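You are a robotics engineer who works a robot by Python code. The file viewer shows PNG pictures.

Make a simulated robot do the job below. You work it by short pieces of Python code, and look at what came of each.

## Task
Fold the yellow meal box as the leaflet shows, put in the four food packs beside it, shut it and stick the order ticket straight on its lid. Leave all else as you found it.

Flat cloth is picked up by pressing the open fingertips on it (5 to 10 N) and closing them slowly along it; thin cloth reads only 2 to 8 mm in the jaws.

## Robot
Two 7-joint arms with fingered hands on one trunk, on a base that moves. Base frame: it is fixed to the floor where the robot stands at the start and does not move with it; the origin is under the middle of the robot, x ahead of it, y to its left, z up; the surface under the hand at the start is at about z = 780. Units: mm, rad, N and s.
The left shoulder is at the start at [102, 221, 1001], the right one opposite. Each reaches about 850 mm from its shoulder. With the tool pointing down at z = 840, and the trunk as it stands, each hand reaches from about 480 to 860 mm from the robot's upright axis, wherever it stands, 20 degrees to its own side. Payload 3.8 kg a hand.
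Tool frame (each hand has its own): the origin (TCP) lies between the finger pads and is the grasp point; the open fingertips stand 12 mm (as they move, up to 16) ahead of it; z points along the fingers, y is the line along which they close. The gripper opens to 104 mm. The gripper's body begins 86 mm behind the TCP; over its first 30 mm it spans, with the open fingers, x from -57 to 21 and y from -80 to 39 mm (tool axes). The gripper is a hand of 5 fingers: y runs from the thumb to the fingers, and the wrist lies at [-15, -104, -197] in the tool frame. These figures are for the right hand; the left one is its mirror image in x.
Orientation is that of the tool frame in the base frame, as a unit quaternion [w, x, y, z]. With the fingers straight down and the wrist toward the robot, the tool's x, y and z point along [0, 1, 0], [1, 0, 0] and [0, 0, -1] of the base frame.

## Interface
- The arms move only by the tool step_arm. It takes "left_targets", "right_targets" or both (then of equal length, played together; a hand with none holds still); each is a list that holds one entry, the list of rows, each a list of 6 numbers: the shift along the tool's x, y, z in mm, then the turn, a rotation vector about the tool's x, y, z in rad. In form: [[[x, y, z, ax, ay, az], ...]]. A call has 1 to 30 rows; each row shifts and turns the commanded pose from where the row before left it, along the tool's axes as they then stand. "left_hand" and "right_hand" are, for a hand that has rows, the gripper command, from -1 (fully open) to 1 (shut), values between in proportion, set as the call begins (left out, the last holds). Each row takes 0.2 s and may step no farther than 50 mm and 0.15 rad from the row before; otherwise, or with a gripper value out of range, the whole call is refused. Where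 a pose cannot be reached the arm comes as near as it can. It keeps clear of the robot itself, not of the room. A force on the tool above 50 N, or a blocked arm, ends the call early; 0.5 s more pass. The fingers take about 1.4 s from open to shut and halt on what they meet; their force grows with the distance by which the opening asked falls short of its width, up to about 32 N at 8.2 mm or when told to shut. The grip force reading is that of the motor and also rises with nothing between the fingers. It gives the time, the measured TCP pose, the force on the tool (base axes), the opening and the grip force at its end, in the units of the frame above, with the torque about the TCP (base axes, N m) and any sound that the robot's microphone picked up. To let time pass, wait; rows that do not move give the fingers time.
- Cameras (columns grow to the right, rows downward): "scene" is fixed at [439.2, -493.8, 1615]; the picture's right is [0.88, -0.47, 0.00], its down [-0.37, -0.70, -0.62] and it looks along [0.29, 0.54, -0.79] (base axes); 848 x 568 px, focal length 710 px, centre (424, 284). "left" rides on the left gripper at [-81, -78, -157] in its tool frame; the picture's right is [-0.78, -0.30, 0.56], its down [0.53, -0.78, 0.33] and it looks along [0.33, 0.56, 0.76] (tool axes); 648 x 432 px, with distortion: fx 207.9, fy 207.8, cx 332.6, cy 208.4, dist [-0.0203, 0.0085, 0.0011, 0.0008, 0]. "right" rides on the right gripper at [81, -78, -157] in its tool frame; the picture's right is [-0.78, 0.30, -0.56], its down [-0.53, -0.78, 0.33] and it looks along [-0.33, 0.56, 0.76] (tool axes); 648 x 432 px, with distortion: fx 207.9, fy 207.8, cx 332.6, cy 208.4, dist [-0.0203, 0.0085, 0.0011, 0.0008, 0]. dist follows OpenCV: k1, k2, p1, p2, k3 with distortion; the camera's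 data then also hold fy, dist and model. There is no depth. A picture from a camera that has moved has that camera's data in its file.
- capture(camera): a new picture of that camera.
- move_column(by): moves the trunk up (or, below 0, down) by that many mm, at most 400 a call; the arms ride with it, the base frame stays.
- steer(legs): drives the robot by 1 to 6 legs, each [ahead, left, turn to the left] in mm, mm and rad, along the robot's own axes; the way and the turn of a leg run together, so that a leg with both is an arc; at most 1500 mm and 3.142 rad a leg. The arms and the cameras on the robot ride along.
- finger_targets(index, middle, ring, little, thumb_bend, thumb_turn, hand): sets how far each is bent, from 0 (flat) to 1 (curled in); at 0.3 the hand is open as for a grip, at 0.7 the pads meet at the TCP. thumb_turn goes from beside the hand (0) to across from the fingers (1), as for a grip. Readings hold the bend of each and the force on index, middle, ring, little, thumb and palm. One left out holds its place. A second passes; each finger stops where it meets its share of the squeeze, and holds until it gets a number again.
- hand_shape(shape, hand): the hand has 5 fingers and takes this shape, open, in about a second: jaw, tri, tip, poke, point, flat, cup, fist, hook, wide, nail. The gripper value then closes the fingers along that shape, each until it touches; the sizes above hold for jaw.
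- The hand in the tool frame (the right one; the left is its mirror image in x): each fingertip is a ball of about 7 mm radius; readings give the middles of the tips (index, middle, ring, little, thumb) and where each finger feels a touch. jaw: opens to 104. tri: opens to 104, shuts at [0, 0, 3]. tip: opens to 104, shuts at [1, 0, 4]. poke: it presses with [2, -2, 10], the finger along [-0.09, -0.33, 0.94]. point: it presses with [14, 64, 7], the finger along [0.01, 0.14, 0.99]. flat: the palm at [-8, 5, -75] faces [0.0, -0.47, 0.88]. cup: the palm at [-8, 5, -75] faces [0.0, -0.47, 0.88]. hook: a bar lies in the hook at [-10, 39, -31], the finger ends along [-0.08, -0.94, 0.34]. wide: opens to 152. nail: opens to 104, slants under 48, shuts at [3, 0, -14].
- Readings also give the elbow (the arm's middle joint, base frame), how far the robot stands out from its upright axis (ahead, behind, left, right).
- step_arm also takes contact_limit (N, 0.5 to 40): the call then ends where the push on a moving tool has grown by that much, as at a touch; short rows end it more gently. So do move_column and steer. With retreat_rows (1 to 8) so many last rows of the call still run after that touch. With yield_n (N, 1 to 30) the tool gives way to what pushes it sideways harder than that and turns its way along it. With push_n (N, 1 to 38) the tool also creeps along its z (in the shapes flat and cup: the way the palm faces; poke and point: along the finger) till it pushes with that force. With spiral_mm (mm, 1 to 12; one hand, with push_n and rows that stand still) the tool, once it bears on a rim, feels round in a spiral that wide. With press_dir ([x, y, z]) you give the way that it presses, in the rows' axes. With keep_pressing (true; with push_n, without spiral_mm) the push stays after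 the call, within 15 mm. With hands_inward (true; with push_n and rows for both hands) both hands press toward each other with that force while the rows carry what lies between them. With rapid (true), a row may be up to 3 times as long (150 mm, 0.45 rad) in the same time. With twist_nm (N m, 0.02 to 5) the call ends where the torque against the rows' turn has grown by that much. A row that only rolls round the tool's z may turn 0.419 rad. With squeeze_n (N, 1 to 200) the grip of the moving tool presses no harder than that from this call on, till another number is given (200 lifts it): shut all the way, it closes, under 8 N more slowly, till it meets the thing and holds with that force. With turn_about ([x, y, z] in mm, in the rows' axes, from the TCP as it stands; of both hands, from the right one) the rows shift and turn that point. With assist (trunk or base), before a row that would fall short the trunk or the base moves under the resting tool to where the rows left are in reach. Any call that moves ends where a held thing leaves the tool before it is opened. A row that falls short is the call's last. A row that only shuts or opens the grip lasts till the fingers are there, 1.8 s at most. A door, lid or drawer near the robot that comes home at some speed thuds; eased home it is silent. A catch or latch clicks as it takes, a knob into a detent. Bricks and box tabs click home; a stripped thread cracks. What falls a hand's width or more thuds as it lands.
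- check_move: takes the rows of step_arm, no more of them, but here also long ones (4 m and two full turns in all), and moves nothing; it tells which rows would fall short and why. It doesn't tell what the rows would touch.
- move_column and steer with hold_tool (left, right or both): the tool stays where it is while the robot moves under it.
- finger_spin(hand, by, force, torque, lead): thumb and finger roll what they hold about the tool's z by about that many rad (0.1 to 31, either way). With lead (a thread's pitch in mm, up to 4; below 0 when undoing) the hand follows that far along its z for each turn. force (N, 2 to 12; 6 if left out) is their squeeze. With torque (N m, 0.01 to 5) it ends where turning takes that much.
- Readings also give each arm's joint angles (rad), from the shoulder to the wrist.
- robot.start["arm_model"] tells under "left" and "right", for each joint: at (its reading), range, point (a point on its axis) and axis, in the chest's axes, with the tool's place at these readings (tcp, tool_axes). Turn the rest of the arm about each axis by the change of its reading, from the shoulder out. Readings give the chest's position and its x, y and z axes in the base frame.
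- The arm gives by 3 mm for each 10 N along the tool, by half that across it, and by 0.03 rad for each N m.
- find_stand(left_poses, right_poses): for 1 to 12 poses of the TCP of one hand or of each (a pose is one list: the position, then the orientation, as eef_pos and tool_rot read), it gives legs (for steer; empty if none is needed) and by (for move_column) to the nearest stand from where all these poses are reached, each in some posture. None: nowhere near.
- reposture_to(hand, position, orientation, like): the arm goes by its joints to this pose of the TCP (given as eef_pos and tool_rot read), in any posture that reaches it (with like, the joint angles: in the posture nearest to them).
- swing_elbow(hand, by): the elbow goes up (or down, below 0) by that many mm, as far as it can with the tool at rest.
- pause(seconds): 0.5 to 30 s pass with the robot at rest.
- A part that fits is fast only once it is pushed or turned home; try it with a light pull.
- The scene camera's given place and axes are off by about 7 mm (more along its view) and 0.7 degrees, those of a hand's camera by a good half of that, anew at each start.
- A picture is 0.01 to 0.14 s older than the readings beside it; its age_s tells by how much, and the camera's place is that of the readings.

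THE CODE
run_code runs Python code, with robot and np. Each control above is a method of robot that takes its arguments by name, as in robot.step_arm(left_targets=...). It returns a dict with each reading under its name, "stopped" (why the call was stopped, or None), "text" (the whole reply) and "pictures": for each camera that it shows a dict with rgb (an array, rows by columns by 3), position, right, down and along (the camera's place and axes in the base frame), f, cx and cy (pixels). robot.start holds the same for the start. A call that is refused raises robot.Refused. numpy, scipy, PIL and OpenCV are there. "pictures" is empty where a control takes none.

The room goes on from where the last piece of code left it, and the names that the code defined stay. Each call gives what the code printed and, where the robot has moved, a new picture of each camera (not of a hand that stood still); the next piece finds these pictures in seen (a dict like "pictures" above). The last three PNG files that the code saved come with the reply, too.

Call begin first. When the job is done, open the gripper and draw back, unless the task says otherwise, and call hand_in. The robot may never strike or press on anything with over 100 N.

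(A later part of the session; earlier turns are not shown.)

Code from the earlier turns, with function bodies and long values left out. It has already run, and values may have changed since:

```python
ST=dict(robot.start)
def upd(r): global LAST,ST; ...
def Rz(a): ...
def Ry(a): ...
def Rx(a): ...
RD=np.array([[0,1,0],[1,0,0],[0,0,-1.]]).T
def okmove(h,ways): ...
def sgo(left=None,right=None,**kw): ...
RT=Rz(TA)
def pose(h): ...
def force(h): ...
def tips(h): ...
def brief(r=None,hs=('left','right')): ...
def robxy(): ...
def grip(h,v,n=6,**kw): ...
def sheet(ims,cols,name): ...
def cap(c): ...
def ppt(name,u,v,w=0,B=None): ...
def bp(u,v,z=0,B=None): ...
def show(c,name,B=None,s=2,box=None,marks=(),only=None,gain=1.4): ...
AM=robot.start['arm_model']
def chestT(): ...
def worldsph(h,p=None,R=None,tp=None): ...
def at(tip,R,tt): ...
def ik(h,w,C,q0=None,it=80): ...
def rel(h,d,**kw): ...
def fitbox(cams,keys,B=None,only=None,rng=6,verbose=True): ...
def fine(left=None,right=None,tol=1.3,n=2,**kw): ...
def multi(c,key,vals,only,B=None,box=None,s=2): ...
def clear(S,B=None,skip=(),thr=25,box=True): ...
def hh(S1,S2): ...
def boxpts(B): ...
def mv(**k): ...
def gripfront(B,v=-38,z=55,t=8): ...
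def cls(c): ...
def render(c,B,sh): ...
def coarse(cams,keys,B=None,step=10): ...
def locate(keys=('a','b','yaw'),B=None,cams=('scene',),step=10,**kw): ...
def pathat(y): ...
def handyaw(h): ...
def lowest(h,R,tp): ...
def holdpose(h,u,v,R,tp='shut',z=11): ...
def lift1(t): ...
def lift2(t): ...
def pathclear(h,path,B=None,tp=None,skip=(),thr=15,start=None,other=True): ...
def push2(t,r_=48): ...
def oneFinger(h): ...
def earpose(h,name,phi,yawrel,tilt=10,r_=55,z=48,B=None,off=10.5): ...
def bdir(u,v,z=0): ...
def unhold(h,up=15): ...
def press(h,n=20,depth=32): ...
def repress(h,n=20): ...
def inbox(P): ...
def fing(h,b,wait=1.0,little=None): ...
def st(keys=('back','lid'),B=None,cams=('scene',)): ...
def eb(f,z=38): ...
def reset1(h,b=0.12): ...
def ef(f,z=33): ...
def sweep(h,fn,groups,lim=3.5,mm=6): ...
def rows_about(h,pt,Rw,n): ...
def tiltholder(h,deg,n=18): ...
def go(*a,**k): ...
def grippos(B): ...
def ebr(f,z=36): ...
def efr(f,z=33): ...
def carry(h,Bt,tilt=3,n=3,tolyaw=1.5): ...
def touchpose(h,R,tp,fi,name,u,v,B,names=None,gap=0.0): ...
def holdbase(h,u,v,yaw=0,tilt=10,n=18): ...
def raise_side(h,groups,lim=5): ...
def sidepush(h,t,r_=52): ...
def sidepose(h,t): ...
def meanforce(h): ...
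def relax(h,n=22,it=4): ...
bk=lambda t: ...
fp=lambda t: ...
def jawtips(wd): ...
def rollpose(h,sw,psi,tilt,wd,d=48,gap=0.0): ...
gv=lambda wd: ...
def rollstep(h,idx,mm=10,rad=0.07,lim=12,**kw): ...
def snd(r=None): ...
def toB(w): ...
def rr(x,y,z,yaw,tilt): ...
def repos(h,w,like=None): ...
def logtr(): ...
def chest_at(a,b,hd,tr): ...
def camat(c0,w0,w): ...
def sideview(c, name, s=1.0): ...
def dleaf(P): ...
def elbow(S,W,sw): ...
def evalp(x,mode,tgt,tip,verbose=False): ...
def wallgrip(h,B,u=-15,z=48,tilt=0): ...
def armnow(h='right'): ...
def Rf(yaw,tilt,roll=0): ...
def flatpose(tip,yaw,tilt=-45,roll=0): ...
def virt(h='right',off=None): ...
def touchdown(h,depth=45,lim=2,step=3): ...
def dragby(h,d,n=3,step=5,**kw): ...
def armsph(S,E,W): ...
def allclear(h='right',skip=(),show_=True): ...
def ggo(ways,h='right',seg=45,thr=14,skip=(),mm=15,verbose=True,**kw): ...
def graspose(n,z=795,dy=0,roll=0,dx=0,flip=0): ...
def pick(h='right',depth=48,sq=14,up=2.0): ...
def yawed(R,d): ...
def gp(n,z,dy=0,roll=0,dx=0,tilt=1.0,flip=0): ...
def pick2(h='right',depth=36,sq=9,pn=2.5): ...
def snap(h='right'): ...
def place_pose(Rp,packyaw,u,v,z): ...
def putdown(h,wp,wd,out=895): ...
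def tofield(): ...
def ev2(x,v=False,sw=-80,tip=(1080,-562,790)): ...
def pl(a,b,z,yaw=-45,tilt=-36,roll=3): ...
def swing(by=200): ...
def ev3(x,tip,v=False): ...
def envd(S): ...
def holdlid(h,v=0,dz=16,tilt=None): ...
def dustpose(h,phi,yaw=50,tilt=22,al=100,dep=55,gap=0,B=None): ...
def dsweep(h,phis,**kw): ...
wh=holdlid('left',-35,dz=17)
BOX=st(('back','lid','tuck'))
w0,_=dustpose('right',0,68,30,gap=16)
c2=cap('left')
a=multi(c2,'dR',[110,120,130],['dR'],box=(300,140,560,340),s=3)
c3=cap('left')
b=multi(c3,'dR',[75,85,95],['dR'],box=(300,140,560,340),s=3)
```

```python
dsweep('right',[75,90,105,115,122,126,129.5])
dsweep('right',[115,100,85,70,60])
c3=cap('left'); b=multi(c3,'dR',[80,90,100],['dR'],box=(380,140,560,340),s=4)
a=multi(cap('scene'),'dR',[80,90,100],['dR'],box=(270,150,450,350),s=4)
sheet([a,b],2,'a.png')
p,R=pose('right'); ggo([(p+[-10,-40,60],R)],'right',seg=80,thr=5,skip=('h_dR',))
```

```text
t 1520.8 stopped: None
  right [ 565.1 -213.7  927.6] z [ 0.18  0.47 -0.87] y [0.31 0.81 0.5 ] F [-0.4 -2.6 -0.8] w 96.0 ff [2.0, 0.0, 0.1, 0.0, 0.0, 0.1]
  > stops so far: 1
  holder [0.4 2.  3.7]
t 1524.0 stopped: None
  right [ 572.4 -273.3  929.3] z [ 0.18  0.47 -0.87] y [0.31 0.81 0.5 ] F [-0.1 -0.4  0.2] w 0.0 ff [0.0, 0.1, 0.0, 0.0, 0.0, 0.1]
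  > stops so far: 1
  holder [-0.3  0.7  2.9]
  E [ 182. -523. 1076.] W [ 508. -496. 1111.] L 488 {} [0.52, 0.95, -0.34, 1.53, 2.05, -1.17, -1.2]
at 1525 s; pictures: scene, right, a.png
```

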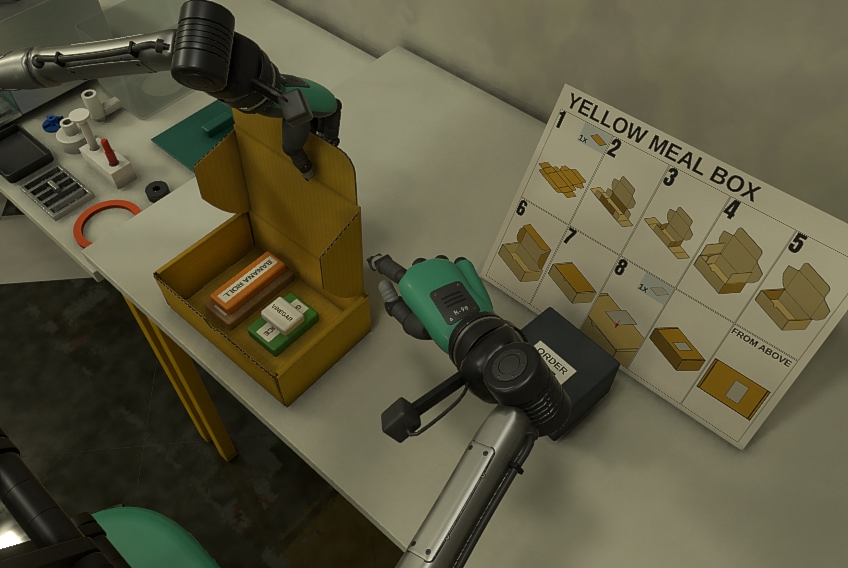

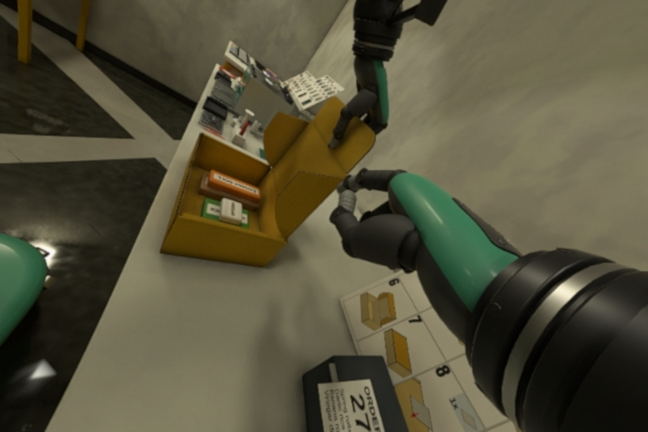

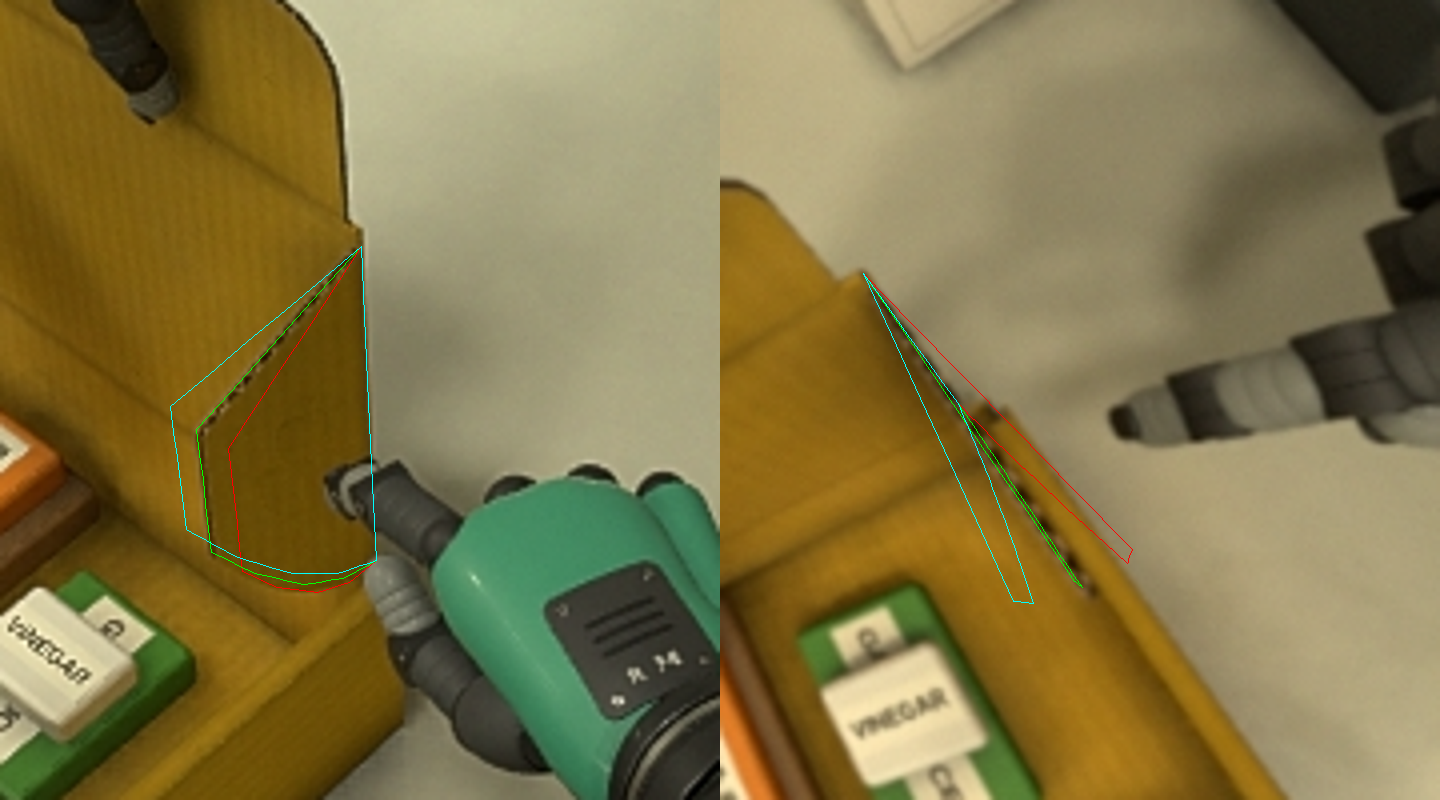

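```python
BOX['dR']=88.5
grip('left',gv(34),6,squeeze_n=12)
p,R=pose('left'); sgo(left=(p+R@np.array([0,0,-95.]),R),mm=12,contact_limit=4)
BOX=st(('back','lid','tuck'),cams=('scene','right'))
print(np.round(chestT(),2), robxy(), np.round(armnow('right')[0]), np.array(AM['right']['range']).round(2).tolist())
```

```text
t 1532.3 stopped: None
  left [ 634.3 -103.8 1119.5] z [-0.07 -0.01 -1.  ] y [ 1.    0.01 -0.07] F [0.8 0.2 0.6] w 33.2 ff [0.0, 0.1, 0.0, 0.0, 0.0, 0.0]
  > stops so far: 1
{'a': 528.5, 'b': -71.5, 'yaw': 0.8, 'back': 84.6, 'lid': 2.9, 'tuck': -0.9} n 463 med 0.27
[[ 1.0000e+00  1.0000e-02  7.0000e-02  4.1930e+01]
 [-1.0000e-02  1.0000e+00 -0.0000e+00 -7.0870e+01]
 [-7.0000e-02  0.0000e+00  1.0000e+00  1.2254e+03]
 [ 0.0000e+00  0.0000e+00  0.0000e+00  1.0000e+00]] (np.float64(52.85148782988561), np.float64(-67.3757392105456), np.float64(-0.33188561139502326)) [  80. -292. 1223.] [[-1.15, 2.97], [-0.4, 2.57], [-2.57, 2.57], [0.03, 2.51], [-2.86, 2.86], [-2.01, 2.01], [-3.0, 3.0]]
at 1532 s; pictures: scene, left
```

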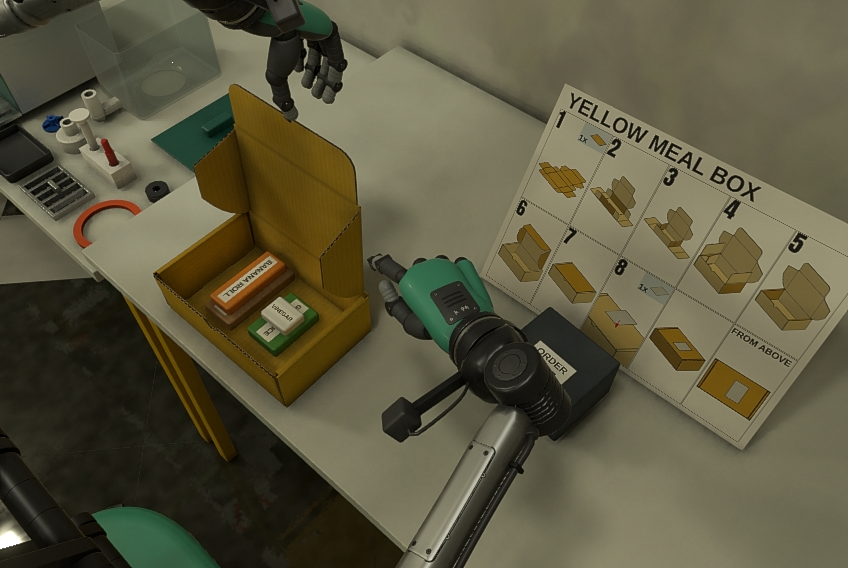

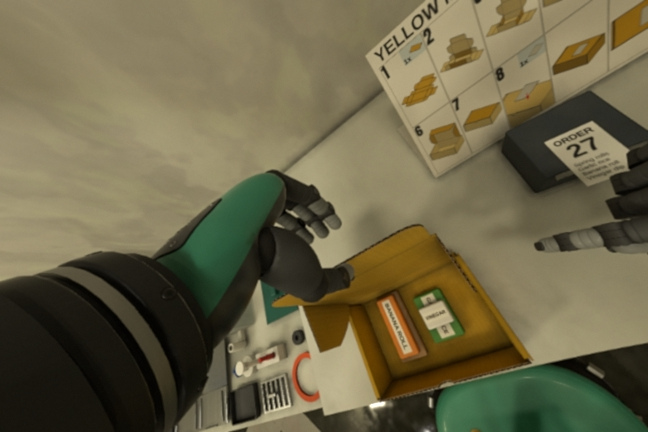

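```python
def tuckpinch(th,lead,r=52,v=0,B=None,dl=0):
    B=dict(B or BOX); B['tuck']=th; B['lid']+=dl
    ab=B['back']+B['lid']-90+th
    R=Rz(B['yaw'])@Ry(-(ab+lead))@RD
    return at(ppt('tuck',311+r,v,0.5,B),R,[0,0,3.5])
TH=[0,10,20,35,50,65,80,92,103]; LE=[5,12,15,12,5,-3,-10,-16,-22]
path=[tuckpinch(t,l) for t,l in zip(TH,LE)]
path=[(path[0][0]+[0,0,60],path[0][1])]+path
for w in path: print(np.round(w[0]),np.round(w[0]+w[1]@np.array([-15,-104,-197.])))
import time; t0=time.time()
for tr in(300,200):
  for a in(53,-30,-100):
    row=[]
    for b in(-67,30,110):
        C=chest_at(a,b,0,tr); q=None; ms=[]; q2=[]
        for w in path:
            q,e,mg,P=ik('right',w,C,q,40 if q is not None else 70); ms.append(mg if e<3 else -e/300); q2.append(q[1])
        row.append((round(min(ms),2),round(max(q2),2),np.round(P[3]).tolist()))
    print(tr,a,row)
print(time.time()-t0)
```

```text
[ 623.  -70. 1128.] [ 510.  -87. 1320.]
[ 623.  -70. 1068.] [ 510.  -87. 1260.]
[ 613.  -70. 1067.] [ 449.  -88. 1218.]
[ 603.  -70. 1065.] [ 410.  -88. 1175.]
[ 590.  -71. 1059.] [ 378.  -89. 1126.]
[ 580.  -71. 1049.] [ 360.  -89. 1087.]
[ 572.  -71. 1038.] [ 350.  -89. 1048.]
[ 567.  -71. 1025.] [ 346.  -89. 1004.]
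[ 566.  -71. 1013.] [348. -89. 969.]
[ 567.  -71. 1003.] [353. -89. 940.]
300 53 [(np.float64(0.38), np.float64(0.4), [183.0, -370.0, 964.0]), (np.float64(0.29), np.float64(0.67), [147.0, -342.0, 984.0]), (np.float64(0.23), np.float64(0.86), [115.0, -306.0, 1010.0])]
300 -30 [(np.float64(0.5), np.float64(0.32), [145.0, -342.0, 979.0]), (np.float64(0.48), np.float64(0.53), [112.0, -309.0, 984.0]), (np.float64(0.49), np.float64(0.67), [85.0, -271.0, 997.0])]
300 -100 [(np.float64(-0.41), np.float64(0.22), [116.0, -309.0, 1003.0]), (np.float64(0.14), np.float64(0.41), [89.0, -277.0, 997.0]), (np.float64(0.23), np.float64(0.54), [69.0, -242.0, 1006.0])]
200 53 [(np.float64(0.25), np.float64(0.46), [220.0, -381.0, 864.0]), (np.float64(0.07), np.float64(0.72), [172.0, -359.0, 887.0]), (np.float64(0.0), np.float64(0.93), [114.0, -313.0, 906.0])]
200 -30 [(np.float64(0.38), np.float64(0.34), [178.0, -361.0, 879.0]), (np.float64(0.35), np.float64(0.57), [134.0, -328.0, 883.0]), (np.float64(0.3), np.float64(0.73), [87.0, -275.0, 884.0])]
200 -100 [(np.float64(-0.3), np.float64(0.27), [142.0, -338.0, 897.0]), (np.float64(0.16), np.float64(0.47), [103.0, -297.0, 889.0]), (np.float64(0.25), np.float64(0.6), [68.0, -242.0, 881.0])]
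5.103055953979492
at 1532 s; pictures: none, as the robot has not moved
```

```python
LE=[5,12,15,12,8,2,-4,-10,-16]
path=[tuckpinch(t,l) for t,l in zip(TH,LE)]
print(okmove('left',[(path[0][0]+[0,0,50],path[0][1])]+path))
for w,t in zip(path,TH): print(t,clear(worldsph('left',*w,'pin'),mv(tuck=t),thr=30), hh(worldsph('left',*w,'pin'),worldsph('right')))
sgo(left=(path[0][0]+[0,0,50],path[0][1]),mm=15)
sgo(left=path[0],mm=6,contact_limit=3); fine(left=path[0])
grip('left',1,7,squeeze_n=18); brief(hs=('left',))
print(np.round(inbox(tips('left')),1))
show(cap('right'),'r.png',s=3,box=(200,20,480,260))
```

```text
None
0 {'tuck': -1} 184
10 {'tuck': -3} 174
20 {'tuck': -4} 170
35 {'tuck': -3} 172
50 {'tuck': -2} 173
65 {'tuck': -1} 170
80 {'tuck': -1} 169
92 {'tuck': -1} 168
103 {'tuck': -1} 168
t 1533.4 stopped: None
  left [ 621.9  -70.2 1119.2] z [ 0.05  0.   -1.  ] y [1.   0.02 0.05] F [-0.1  0.1  0. ] w 33.2 ff [0.0, 0.1, 0.0, 0.0, 0.0, 0.0]
  > stops so far: 1
t 1535.8 stopped: None
  left [ 623.8  -73.1 1066.2] z [ 0.04  0.   -1.  ] y [1.   0.02 0.04] F [-1.5  0.6  0.5] w 33.2 ff [0.1, 0.0, 0.0, 0.1, 0.0, 0.0]
  > stops so far: 1
  ! left off by 3.6 mm 0.5 deg
t 1539.6 stopped: None
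  left [ 623.   -69.  1067.1] z [ 0.04 -0.   -1.  ] y [1.   0.01 0.04] F [0.8 0.9 0.1] w 0.0 ff [7.3, 3.7, 2.2, 3.1, 16.3, 0.1]
  > stops so far: 1
[[ 97.5  -4.  284. ]
 [ 99.1  13.  284.6]
 [ 99.   28.5 287. ]
 [ 98.6  44.6 297.6]
 [ 86.2   1.  283.5]]
at 1540 s; pictures: scene, left, r.png
```

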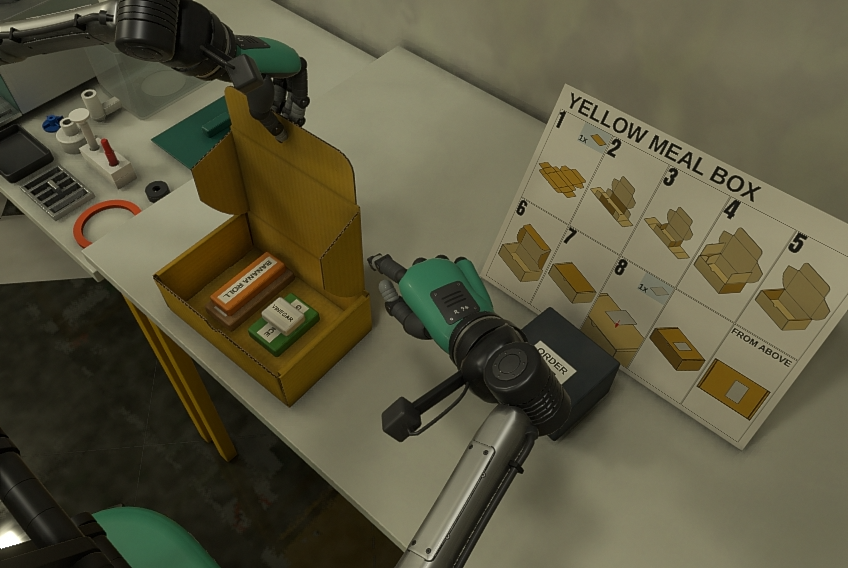

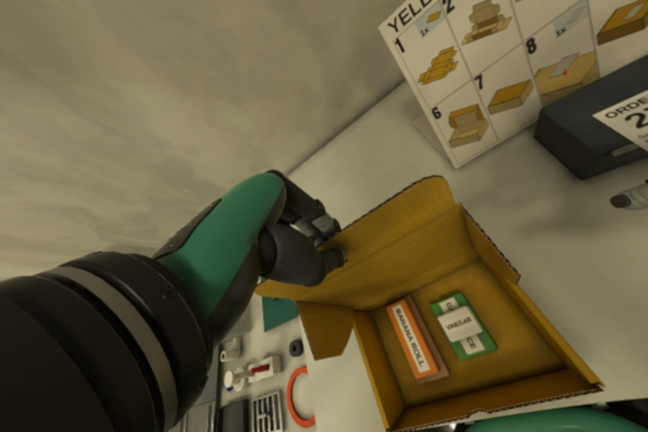

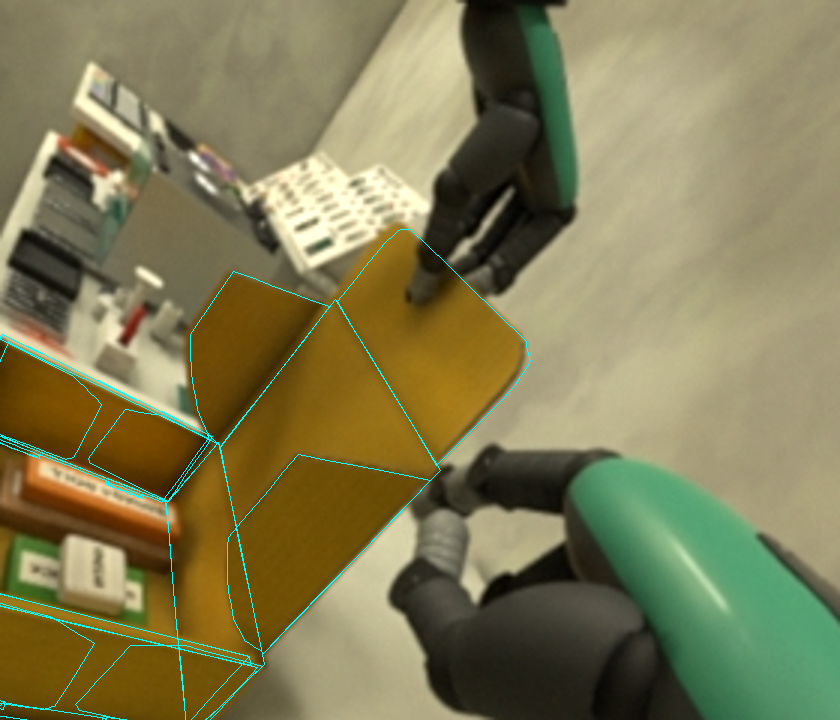

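```python
for i in (1,2,3):
    r=sgo(left=path[i],mm=3,rad=0.05,contact_limit=16)
    if r['stopped']: break
B=fitbox([cap('scene'),cap('right')],['a','b','yaw','back','lid','tuck'],mv(tuck=33),rng=6)
show(cap('right'),'r.png',B,s=3,box=(200,20,480,260))
```

```text
t 1542.1 stopped: None
  left [ 612.5  -70.4 1068.2] z [ 0.33  0.01 -0.94] y [0.94 0.01 0.33] F [-0.7  0.5  0.9] w 0.0 ff [9.0, 3.4, 1.9, 3.1, 17.7, 0.0]
  > stops so far: 1
t 1544.3 stopped: None
  left [ 602.9  -70.7 1065. ] z [ 0.54  0.01 -0.84] y [0.84 0.01 0.54] F [-1.3 -0.1  2.3] w 0.0 ff [11.1, 3.5, 0.8, 3.5, 19.0, 0.0]
  > stops so far: 1
t 1545.9 stopped: None
  left [ 589.7  -70.6 1060.2] z [ 0.7   0.01 -0.71] y [0.71 0.01 0.7 ] F [-0.9 -1.7  6.2] w 0.0 ff [12.8, 3.5, 0.7, 5.0, 21.1, 0.0]
  > stops so far: 1
{'a': 524.7, 'b': -88.1, 'yaw': 4.4, 'back': 74.9, 'lid': 19.0, 'tuck': 374.2} n 268 med 0.63
at 1546 s; pictures: scene, left, r.png
```

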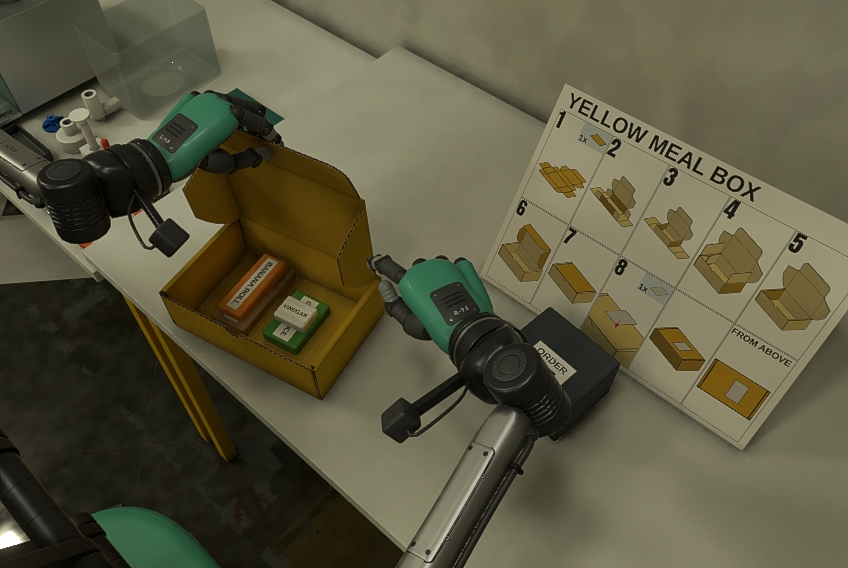

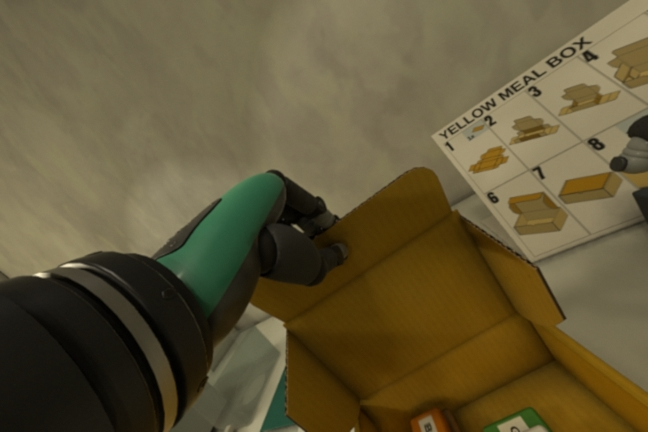

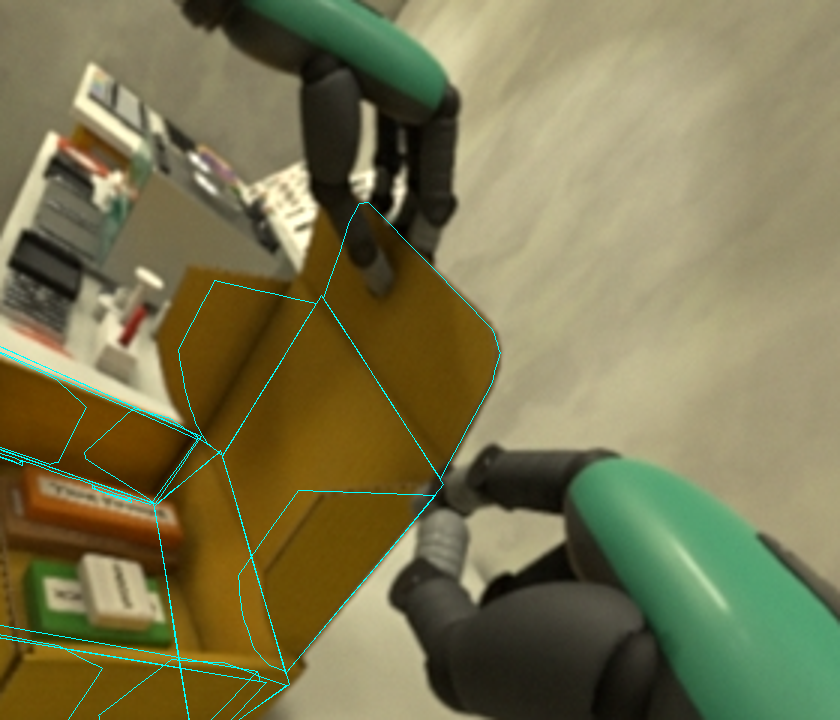

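```python
cs=[cap('scene'),cap('right'),cap('left')]
B=mv(tuck=25,yaw=12,b=-88,a=530)
B=coarse(cs[:1],('a','b','yaw'),B,6); print({k:round(B[k],1) for k in('a','b','yaw')})
B=fitbox(cs[:1],['a','b','yaw'],B,only=['base','front','sL','sR'],rng=5)
B=fitbox(cs[:2],['a','b','yaw','back','lid','tuck'],B,rng=5)
show(cs[1],'r.png',B,s=3,box=(150,20,480,300)); show(cs[0],'s.png',B,s=3,box=(130,80,450,420))
print(np.round(tips('left'),1), np.round((tips('left')-bp(0,0,0,B))@Rz(B['yaw']),1))
```

```text
{'a': 528.5, 'b': -88, 'yaw': 11.1}
{'a': 538.0, 'b': -84.5, 'yaw': 12.8} n 95 med 0.03
{'a': 538.4, 'b': -84.9, 'yaw': 12.6, 'back': 85.2, 'lid': 9.5, 'tuck': 16.3} n 388 med 0.37
[[ 597.8  -76.8 1063.2]
 [ 595.2  -59.2 1060.6]
 [ 591.9  -43.2 1062.7]
 [ 583.3  -28.6 1071.6]
 [ 587.7  -71.2 1054.1]] [[ 59.7  -5.1 283.2]
 [ 61.   12.6 280.6]
 [ 61.2  29.  282.7]
 [ 56.   45.2 291.6]
 [ 51.    2.6 274.1]]
at 1546 s; pictures: r.png, s.png
```

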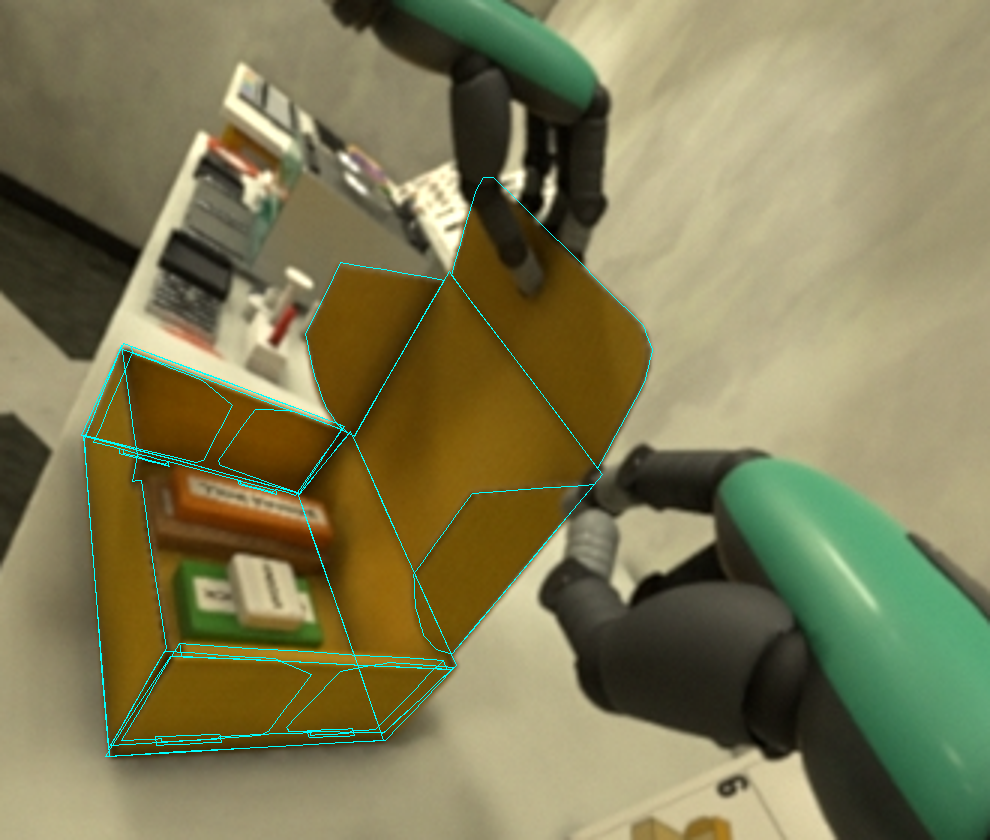

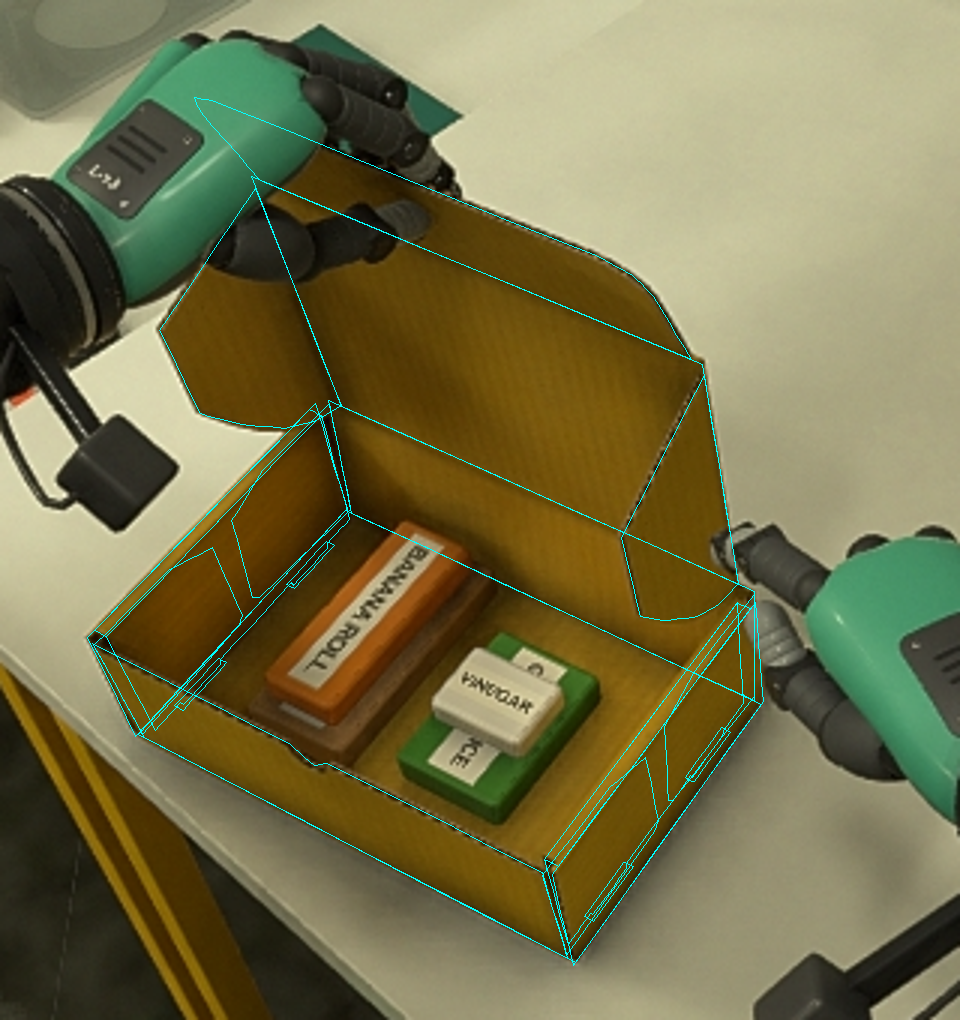

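```python
BOX=B
print([k for k in ST.keys() if k.startswith('left')])
def crease_moment(h,B=None,name='tuck',u=311):
    B=B or BOX; r=upd(robot.pause(seconds=1.0)); F=force(h); Tq=RT.T@np.array(r[h+'_torque']); p=pose(h)[0]
    c=ppt(name,u,0,0,B); M=Tq+np.cross(p-c,F)/1000; ax=Rz(B['yaw'])@np.array([0,1,0.])
    print('F',np.round(F,2),'T',np.round(Tq,3),'M about crease',round(float(M@ax),3)); return r
try: crease_moment('left')
except Exception as e: print('ERR',e)
print(ST.get('left_finger bends'),ST.get('left_bends'))
print(LAST['text'][:1800])
```

```text
['left_eef_pos', 'left_tool_rot', 'left_contact_force', 'left_moment', 'left_width', 'left_grasp_force', 'left_shape', 'left_bend', 'left_finger forces', 'left_fingertips', 'left_joint angles', 'left_elbow', 'left hand out of reach, approached as far as the arm can', "left joints allow a turn about the tool's z of", 'left_mean force', 'left_touch', 'left_still pressing with']
ERR 'left_torque'
None None
time: 1546.9
left_eef_pos: [577.1, 140.3, 1060.2]
left_tool_rot: [0.217, 0.521, 0.764, 0.313]
left_contact_force: [-0.9, -0.7, 6.4]
left_mean force: [-0.38, -1.65, 6.45]
left_moment: [0.01, 0.19, -0.11]
left_width: 0.0
left_grasp_force: 17.9
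left_shape: jaw
left_bend: [0.69, 0.71, 0.71, 0.71, 0.7, 1.0]
left_finger forces: [13.0, 3.7, 0.7, 5.2, 21.4, 0.1]
left_fingertips: [[-6.3, 7.8, 3.5], [11.3, 4.3, 3.7], [27.4, 3.6, 0.0], [42.1, 3.9, -12.2], [-0.6, -5.8, 2.9]]
left_touch: [[-8.3, 3.7, 3.2], [9.9, 0.0, 2.6], [25.6, -1.0, -2.8], [41.0, -0.6, -14.0], [-0.3, -2.3, 4.2]]
left_joint angles: [1.213, 0.515, -1.468, 2.049, -0.23, -1.534, 1.501]
left_elbow: [214.6, 367.9, 1115.0]
right_eef_pos: [637.1, -98.1, 992.3]
right_tool_rot: [0.002, 0.004, 0.966, 0.258]
right_contact_force: [-0.2, -1.1, 0.0]
right_mean force: [-0.09, -0.09, 0.16]
right_moment: [0.02, 0.01, 0.01]
right_width: 0.0
right_grasp_force: 0.0
right_shape: point
right_bend: [0.29, 1.0, 1.0, 1.0, 1.0, 0.87]
right_finger forces: [0.1, 0.0, 0.0, 0.0, 0.0, 0.0]
right_fingertips: [[13.2, 62.7, -0.3], [-9.1, -6.7, -59.1], [-25.4, -9.2, -61.7], [-37.9, -10.1, -67.8], [17.6, 31.5, -27.1]]
right_joint angles: [0.525, 0.944, -0.34, 1.531, 2.051, -1.166, -1.199]
right_elbow: [352.8, -425.1, 1075.5]
trunk travel left (down, up): [-297.0, 159.0]
robot x, y, heading: [73.1, -44.6, 0.352]
stands out: [562.0, 381.0, 392.0, 523.0]
chest position: [63.3, -52.0, 1227.2]
chest axes: [[0.9373, 0.3422, -0.0668], [-0.3429, 0.9394, 0.0004], [0.0629, 0.0225, 0.9978]]
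stops so far: 1
at 1547 s; pictures: scene
```

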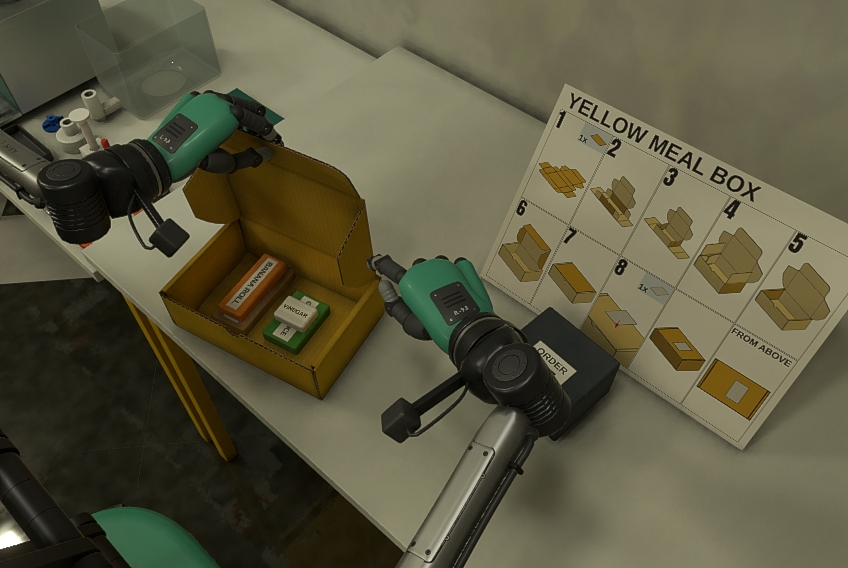

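```python
def crease_moment(h,B=None,name='tuck',u=311):
    B=B or BOX; r=upd(robot.pause(seconds=1.0)); F=RT.T@np.array(r[h+'_mean force']); Tq=RT.T@np.array(r[h+'_moment']); p=pose(h)[0]
    ax=Rz(B['yaw'])@np.array([0,1,0.]); out=[]
    for c in (ppt('tuck',311,0,0,B),ppt('lid',157,0,0,B)): out.append(round(float((Tq+np.cross(p-c,F)/1000)@ax),3))
    print('F(box)',np.round(F@Rz(B['yaw']),2),'T',np.round(Tq@Rz(B['yaw']),3),'M tuck, lid',out)
upd(robot.finger_targets(hand='left',ring=0.55,little=0.5)); brief(hs=('left',))
B0=mv(lid=5.5)
for t,l in((30,16),(40,12),(50,8)):
    r=sgo(left=tuckpinch(t,l,r=49,v=2,B=B0),mm=3,rad=0.05,contact_limit=16)
    if r['stopped']: break
cs=[cap('scene'),cap('right')]
B=fitbox(cs[:1],['a','b','yaw'],BOX,only=['base','front','sL','sR'],rng=6)
B=coarse(cs,('lid','tuck'),dict(B,lid=5,tuck=45),6)
B=fitbox(cs,['a','b','yaw','back','lid','tuck'],B,rng=4)
crease_moment('left',B)
show(cs[1],'r.png',B,s=3,box=(150,20,480,300))
```

```text
t 1547.8 stopped: None
  left [ 590.3  -70.3 1059.8] z [ 0.7   0.01 -0.71] y [0.71 0.02 0.7 ] F [-0.7 -2.3  5.1] w 0.6 ff [10.1, 5.2, 0.0, 0.0, 14.1, 0.1]
  > stops so far: 1
t 1549.2 stopped: None
  left [ 592.8  -72.2 1058.8] z [ 0.71  0.16 -0.68] y [0.67 0.15 0.73] F [-2.2  0.5  7.5] w 0.1 ff [8.9, 7.2, 0.1, 0.1, 13.8, 0.0]
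  > stops so far: 1
t 1550.5 stopped: None
  left [ 585.4  -73.5 1054.6] z [ 0.78  0.18 -0.6 ] y [0.59 0.13 0.8 ] F [-1.1 -3.  10. ] w 0.1 ff [9.0, 7.8, 0.0, 0.1, 13.2, 0.0]
  > stops so far: 1
  ! left off by 3.2 mm 0.5 deg
t 1551.7 stopped: None
  left [ 578.6  -75.  1046.3] z [ 0.84  0.19 -0.52] y [0.51 0.11 0.86] F [-1.2 -5.  11.7] w 0.1 ff [8.7, 9.2, 0.1, 0.1, 11.1, 0.0]
  > stops so far: 1
{'a': 538.1, 'b': -84.4, 'yaw': 12.9} n 99 med 0.03
{'a': 538.3, 'b': -84.3, 'yaw': 12.7, 'back': 86.2, 'lid': 5.8, 'tuck': 42.2} n 412 med 0.25
F(box) [-1.68 -4.97 11.39] T [ 0.065 -0.102 -0.04 ] M tuck, lid [0.265, 0.066]
at 1553 s; pictures: scene, left, r.png
```

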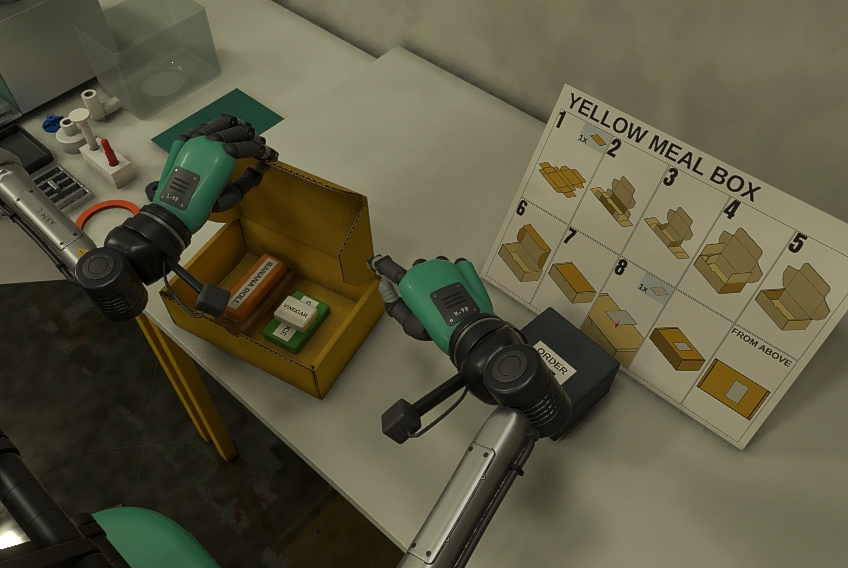

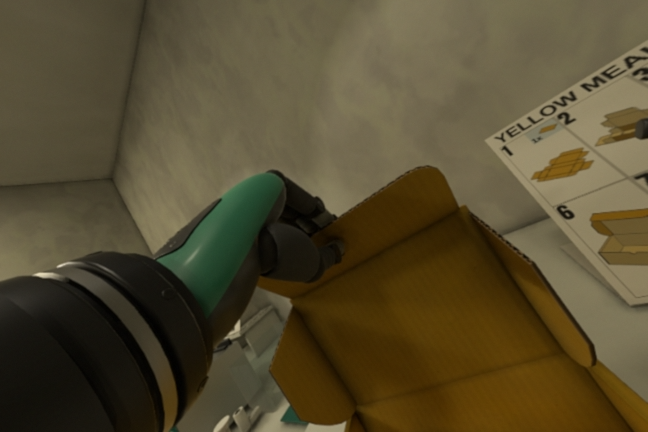

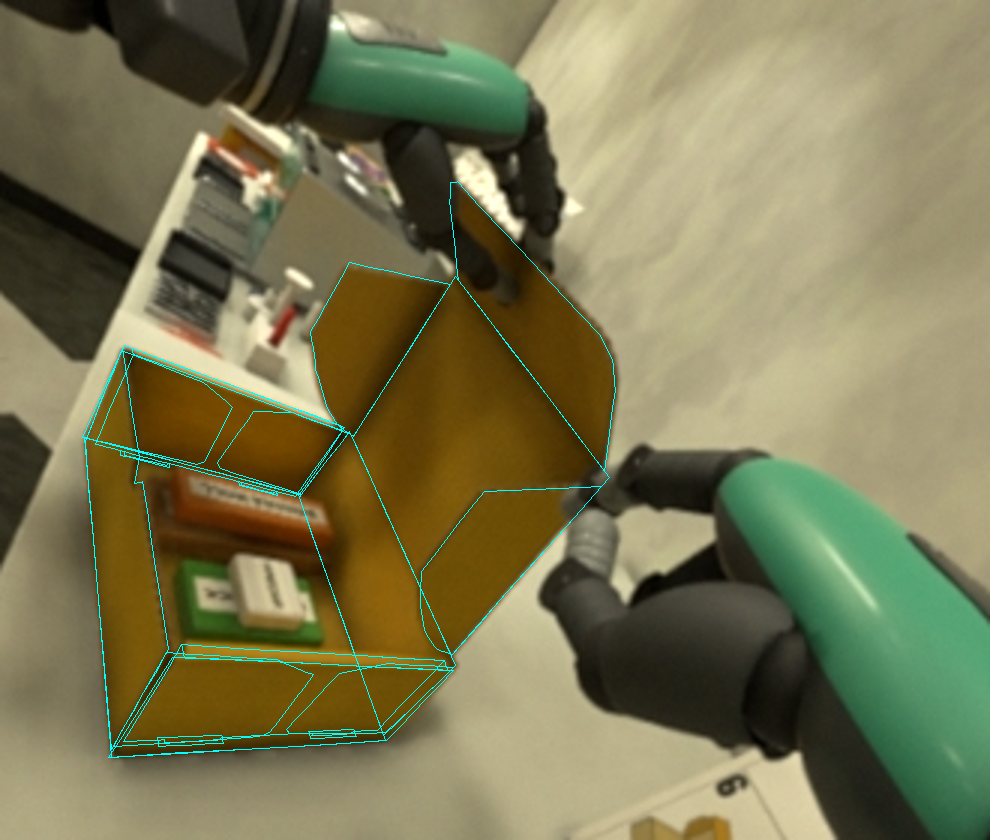

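```python
BOX=B; vv=1.0
def tstep(t,l,r=49):
    global vv
    rr_=go(left=tuckpinch(t,l,r=r,v=vv,B=B0),mm=3,rad=0.05,contact_limit=14,quiet=True)
    F=force('left')@Rz(BOX['yaw']); vv+=float(np.clip(F[1]*0.15,-1,1)); print(t,'F',np.round(F,1),'vv',round(vv,1),ST['left_finger forces'],rr_['stopped']); return rr_
def tfit(g):
    cs=[cap('scene'),cap('right')]
    B=fitbox(cs[:1],['a','b','yaw'],BOX,only=['base','front','sL','sR'],rng=6,verbose=False)
    B=coarse(cs,('lid','tuck'),dict(B,tuck=g),4)
    B=fitbox(cs,['a','b','yaw','back','lid','tuck'],B,rng=4)
    show(cs[1],'r.png',B,s=3,box=(150,20,480,300)); return B
print(okmove('left',[tuckpinch(t,l,r=49,v=1,B=B0) for t,l in((58,6),(66,3),(74,0),(82,-3),(95,-8),(110,-14))]))
for t,l in((58,6),(66,3),(74,0),(82,-3)):
    if tstep(t,l)['stopped']: break
BOX=tfit(76); crease_moment('left'); allclear('left')
```

```text
None
58 F [-0.8 -2.6  8.6] vv 0.6 [8.0, 8.8, 0.0, 0.0, 10.3, 0.1] None
66 F [-1.2  2.5  7.8] vv 1.0 [7.9, 8.7, 0.1, 0.1, 10.1, 0.0] None
74 F [-1.3  4.1  6.5] vv 1.6 [7.8, 8.6, 0.0, 0.0, 10.1, 0.0] None
82 F [-0.8  1.9  6.2] vv 1.9 [7.8, 8.4, 0.1, 0.0, 10.0, 0.1] None
{'a': 539.2, 'b': -83.1, 'yaw': 12.9, 'back': 86.4, 'lid': 4.2, 'tuck': 75.4} n 381 med 0.31
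F(box) [-0.96  1.52  6.14] T [ 0.034 -0.058 -0.02 ] M tuck, lid [0.25, 0.112]
  E [ 302.  205. 1038.] W [ 358. -107.  949.] L 467 {'h_tuck': -7, 'h_lid': 37} [0.94, 0.29, -1.66, 1.64, -1.14, -1.77, 1.72]
at 1558 s; pictures: scene, left, r.png
```

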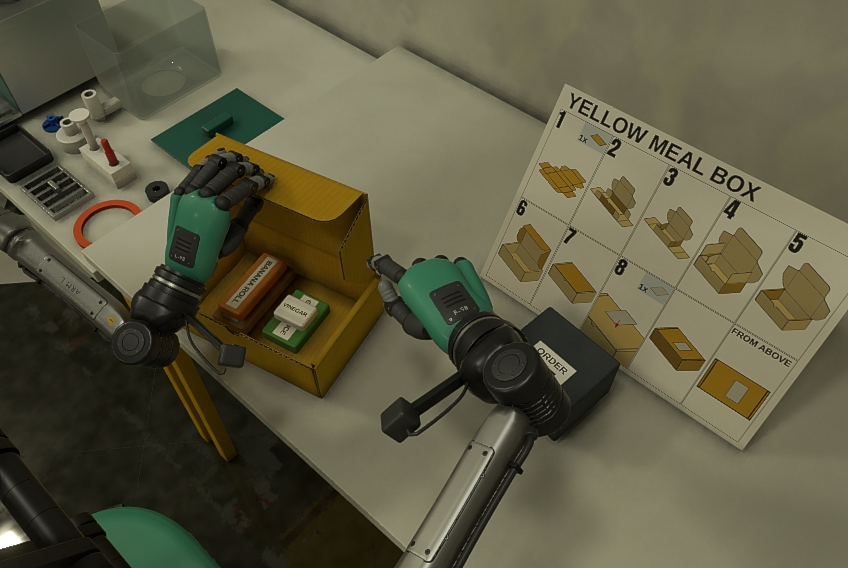

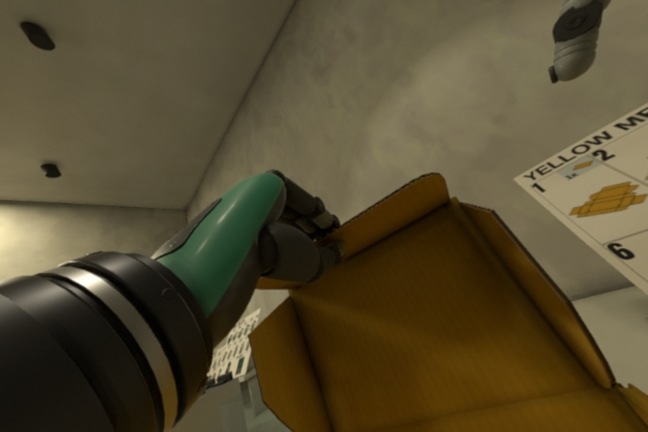

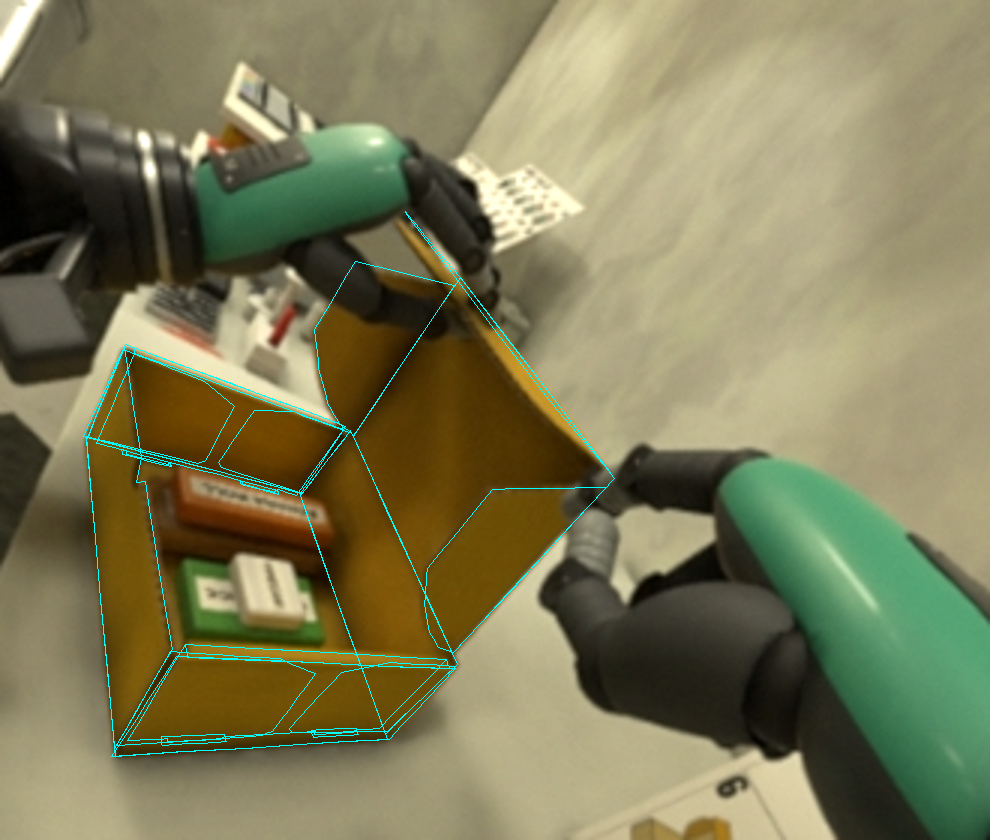

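```python
def tang():
    T=inbox(tips('left')); m=((T[0]+T[1])/2+T[4])/2; c=inbox(ppt('tuck',311,0,0.5)); d=m-c
    return round(float(np.degrees(np.arctan2(-d[0],d[2]))-(BOX['back']+BOX['lid']-90)),1),round(float(np.hypot(d[0],d[2])),1)
print(tang())
for t,l in((90,-6),(97,-9),(103,-12)):
    if tstep(t,l)['stopped']: break
print(tang()); BOX=tfit(100); print(tang()); crease_moment('left'); allclear('left')
multi(cap('right'),'tuck',[90,100,110],['tuck'],box=(230,60,400,220),s=5).save('a.png')
for t,l in((95,-6),(87,-3),(79,0),(72,0)):
    tstep(t,l); print(tang()); crease_moment('left')
```

```text
(79.6, 47.9)
90 F [-0.   1.8  5.7] vv 2.2 [7.6, 8.0, 0.0, 0.0, 10.2, 0.1] None
97 F [-0.9  0.7  5.3] vv 2.3 [7.4, 8.1, 0.0, 0.0, 10.3, 0.1] None
103 F [-0.8  1.3  5.8] vv 2.5 [7.6, 8.8, 0.0, 0.0, 10.5, 0.1] None
(101.5, 47.6)
{'a': 539.1, 'b': -83.1, 'yaw': 13.1, 'back': 86.1, 'lid': 4.6, 'tuck': 98.4} n 353 med 0.44
(101.3, 48.2)
F(box) [-0.85  0.02  5.8 ] T [-0.003 -0.094  0.   ] M tuck, lid [0.21, 0.089]
  E [ 287.  189. 1017.] W [ 377. -102.  891.] L 511 {'h_tuck': -7, 'h_front': 34, 'h_lid': 36, 'a_front': 37, 'h_sR': 59} [0.85, 0.24, -1.65, 1.41, -1.4, -1.76, 1.84]
95 F [ 0.5 -0.3  3.1] vv 2.4 [6.6, 7.2, 0.0, 0.1, 10.7, 0.0] None
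(95.9, 46.5)
F(box) [-0.32  0.3   3.08] T [ 0.008 -0.078  0.02 ] M tuck, lid [0.078, 0.034]
  ! left off by 3.0 mm 0.6 deg
87 F [ 0.5 -0.8  2.3] vv 2.3 [6.3, 6.8, 0.0, 0.1, 11.2, 0.0] None
(88.1, 50.3)
F(box) [ 0.19 -2.08  2.11] T [ 0.042 -0.028 -0.02 ] M tuck, lid [0.086, 0.119]
79 F [-0.1 -1.1  0.6] vv 2.1 [5.9, 6.4, 0.1, 0.0, 11.4, 0.0] None
(79.7, 48.1)
F(box) [ 0.22 -1.35  0.68] T [ 0.014 -0.033  0.01 ] M tuck, lid [0.003, 0.039]
  ! left off by 3.5 mm 0.2 deg
72 F [-0.1  0.3 -0.3] vv 2.2 [5.7, 6.0, 0.0, 0.0, 11.9, 0.1] None
(67.3, 50.0)
F(box) [0.82 0.14 0.19] T [ 0.019  0.011 -0.01 ] M tuck, lid [0.036, 0.162]
at 1571 s; pictures: scene, left, r.png, a.png
```

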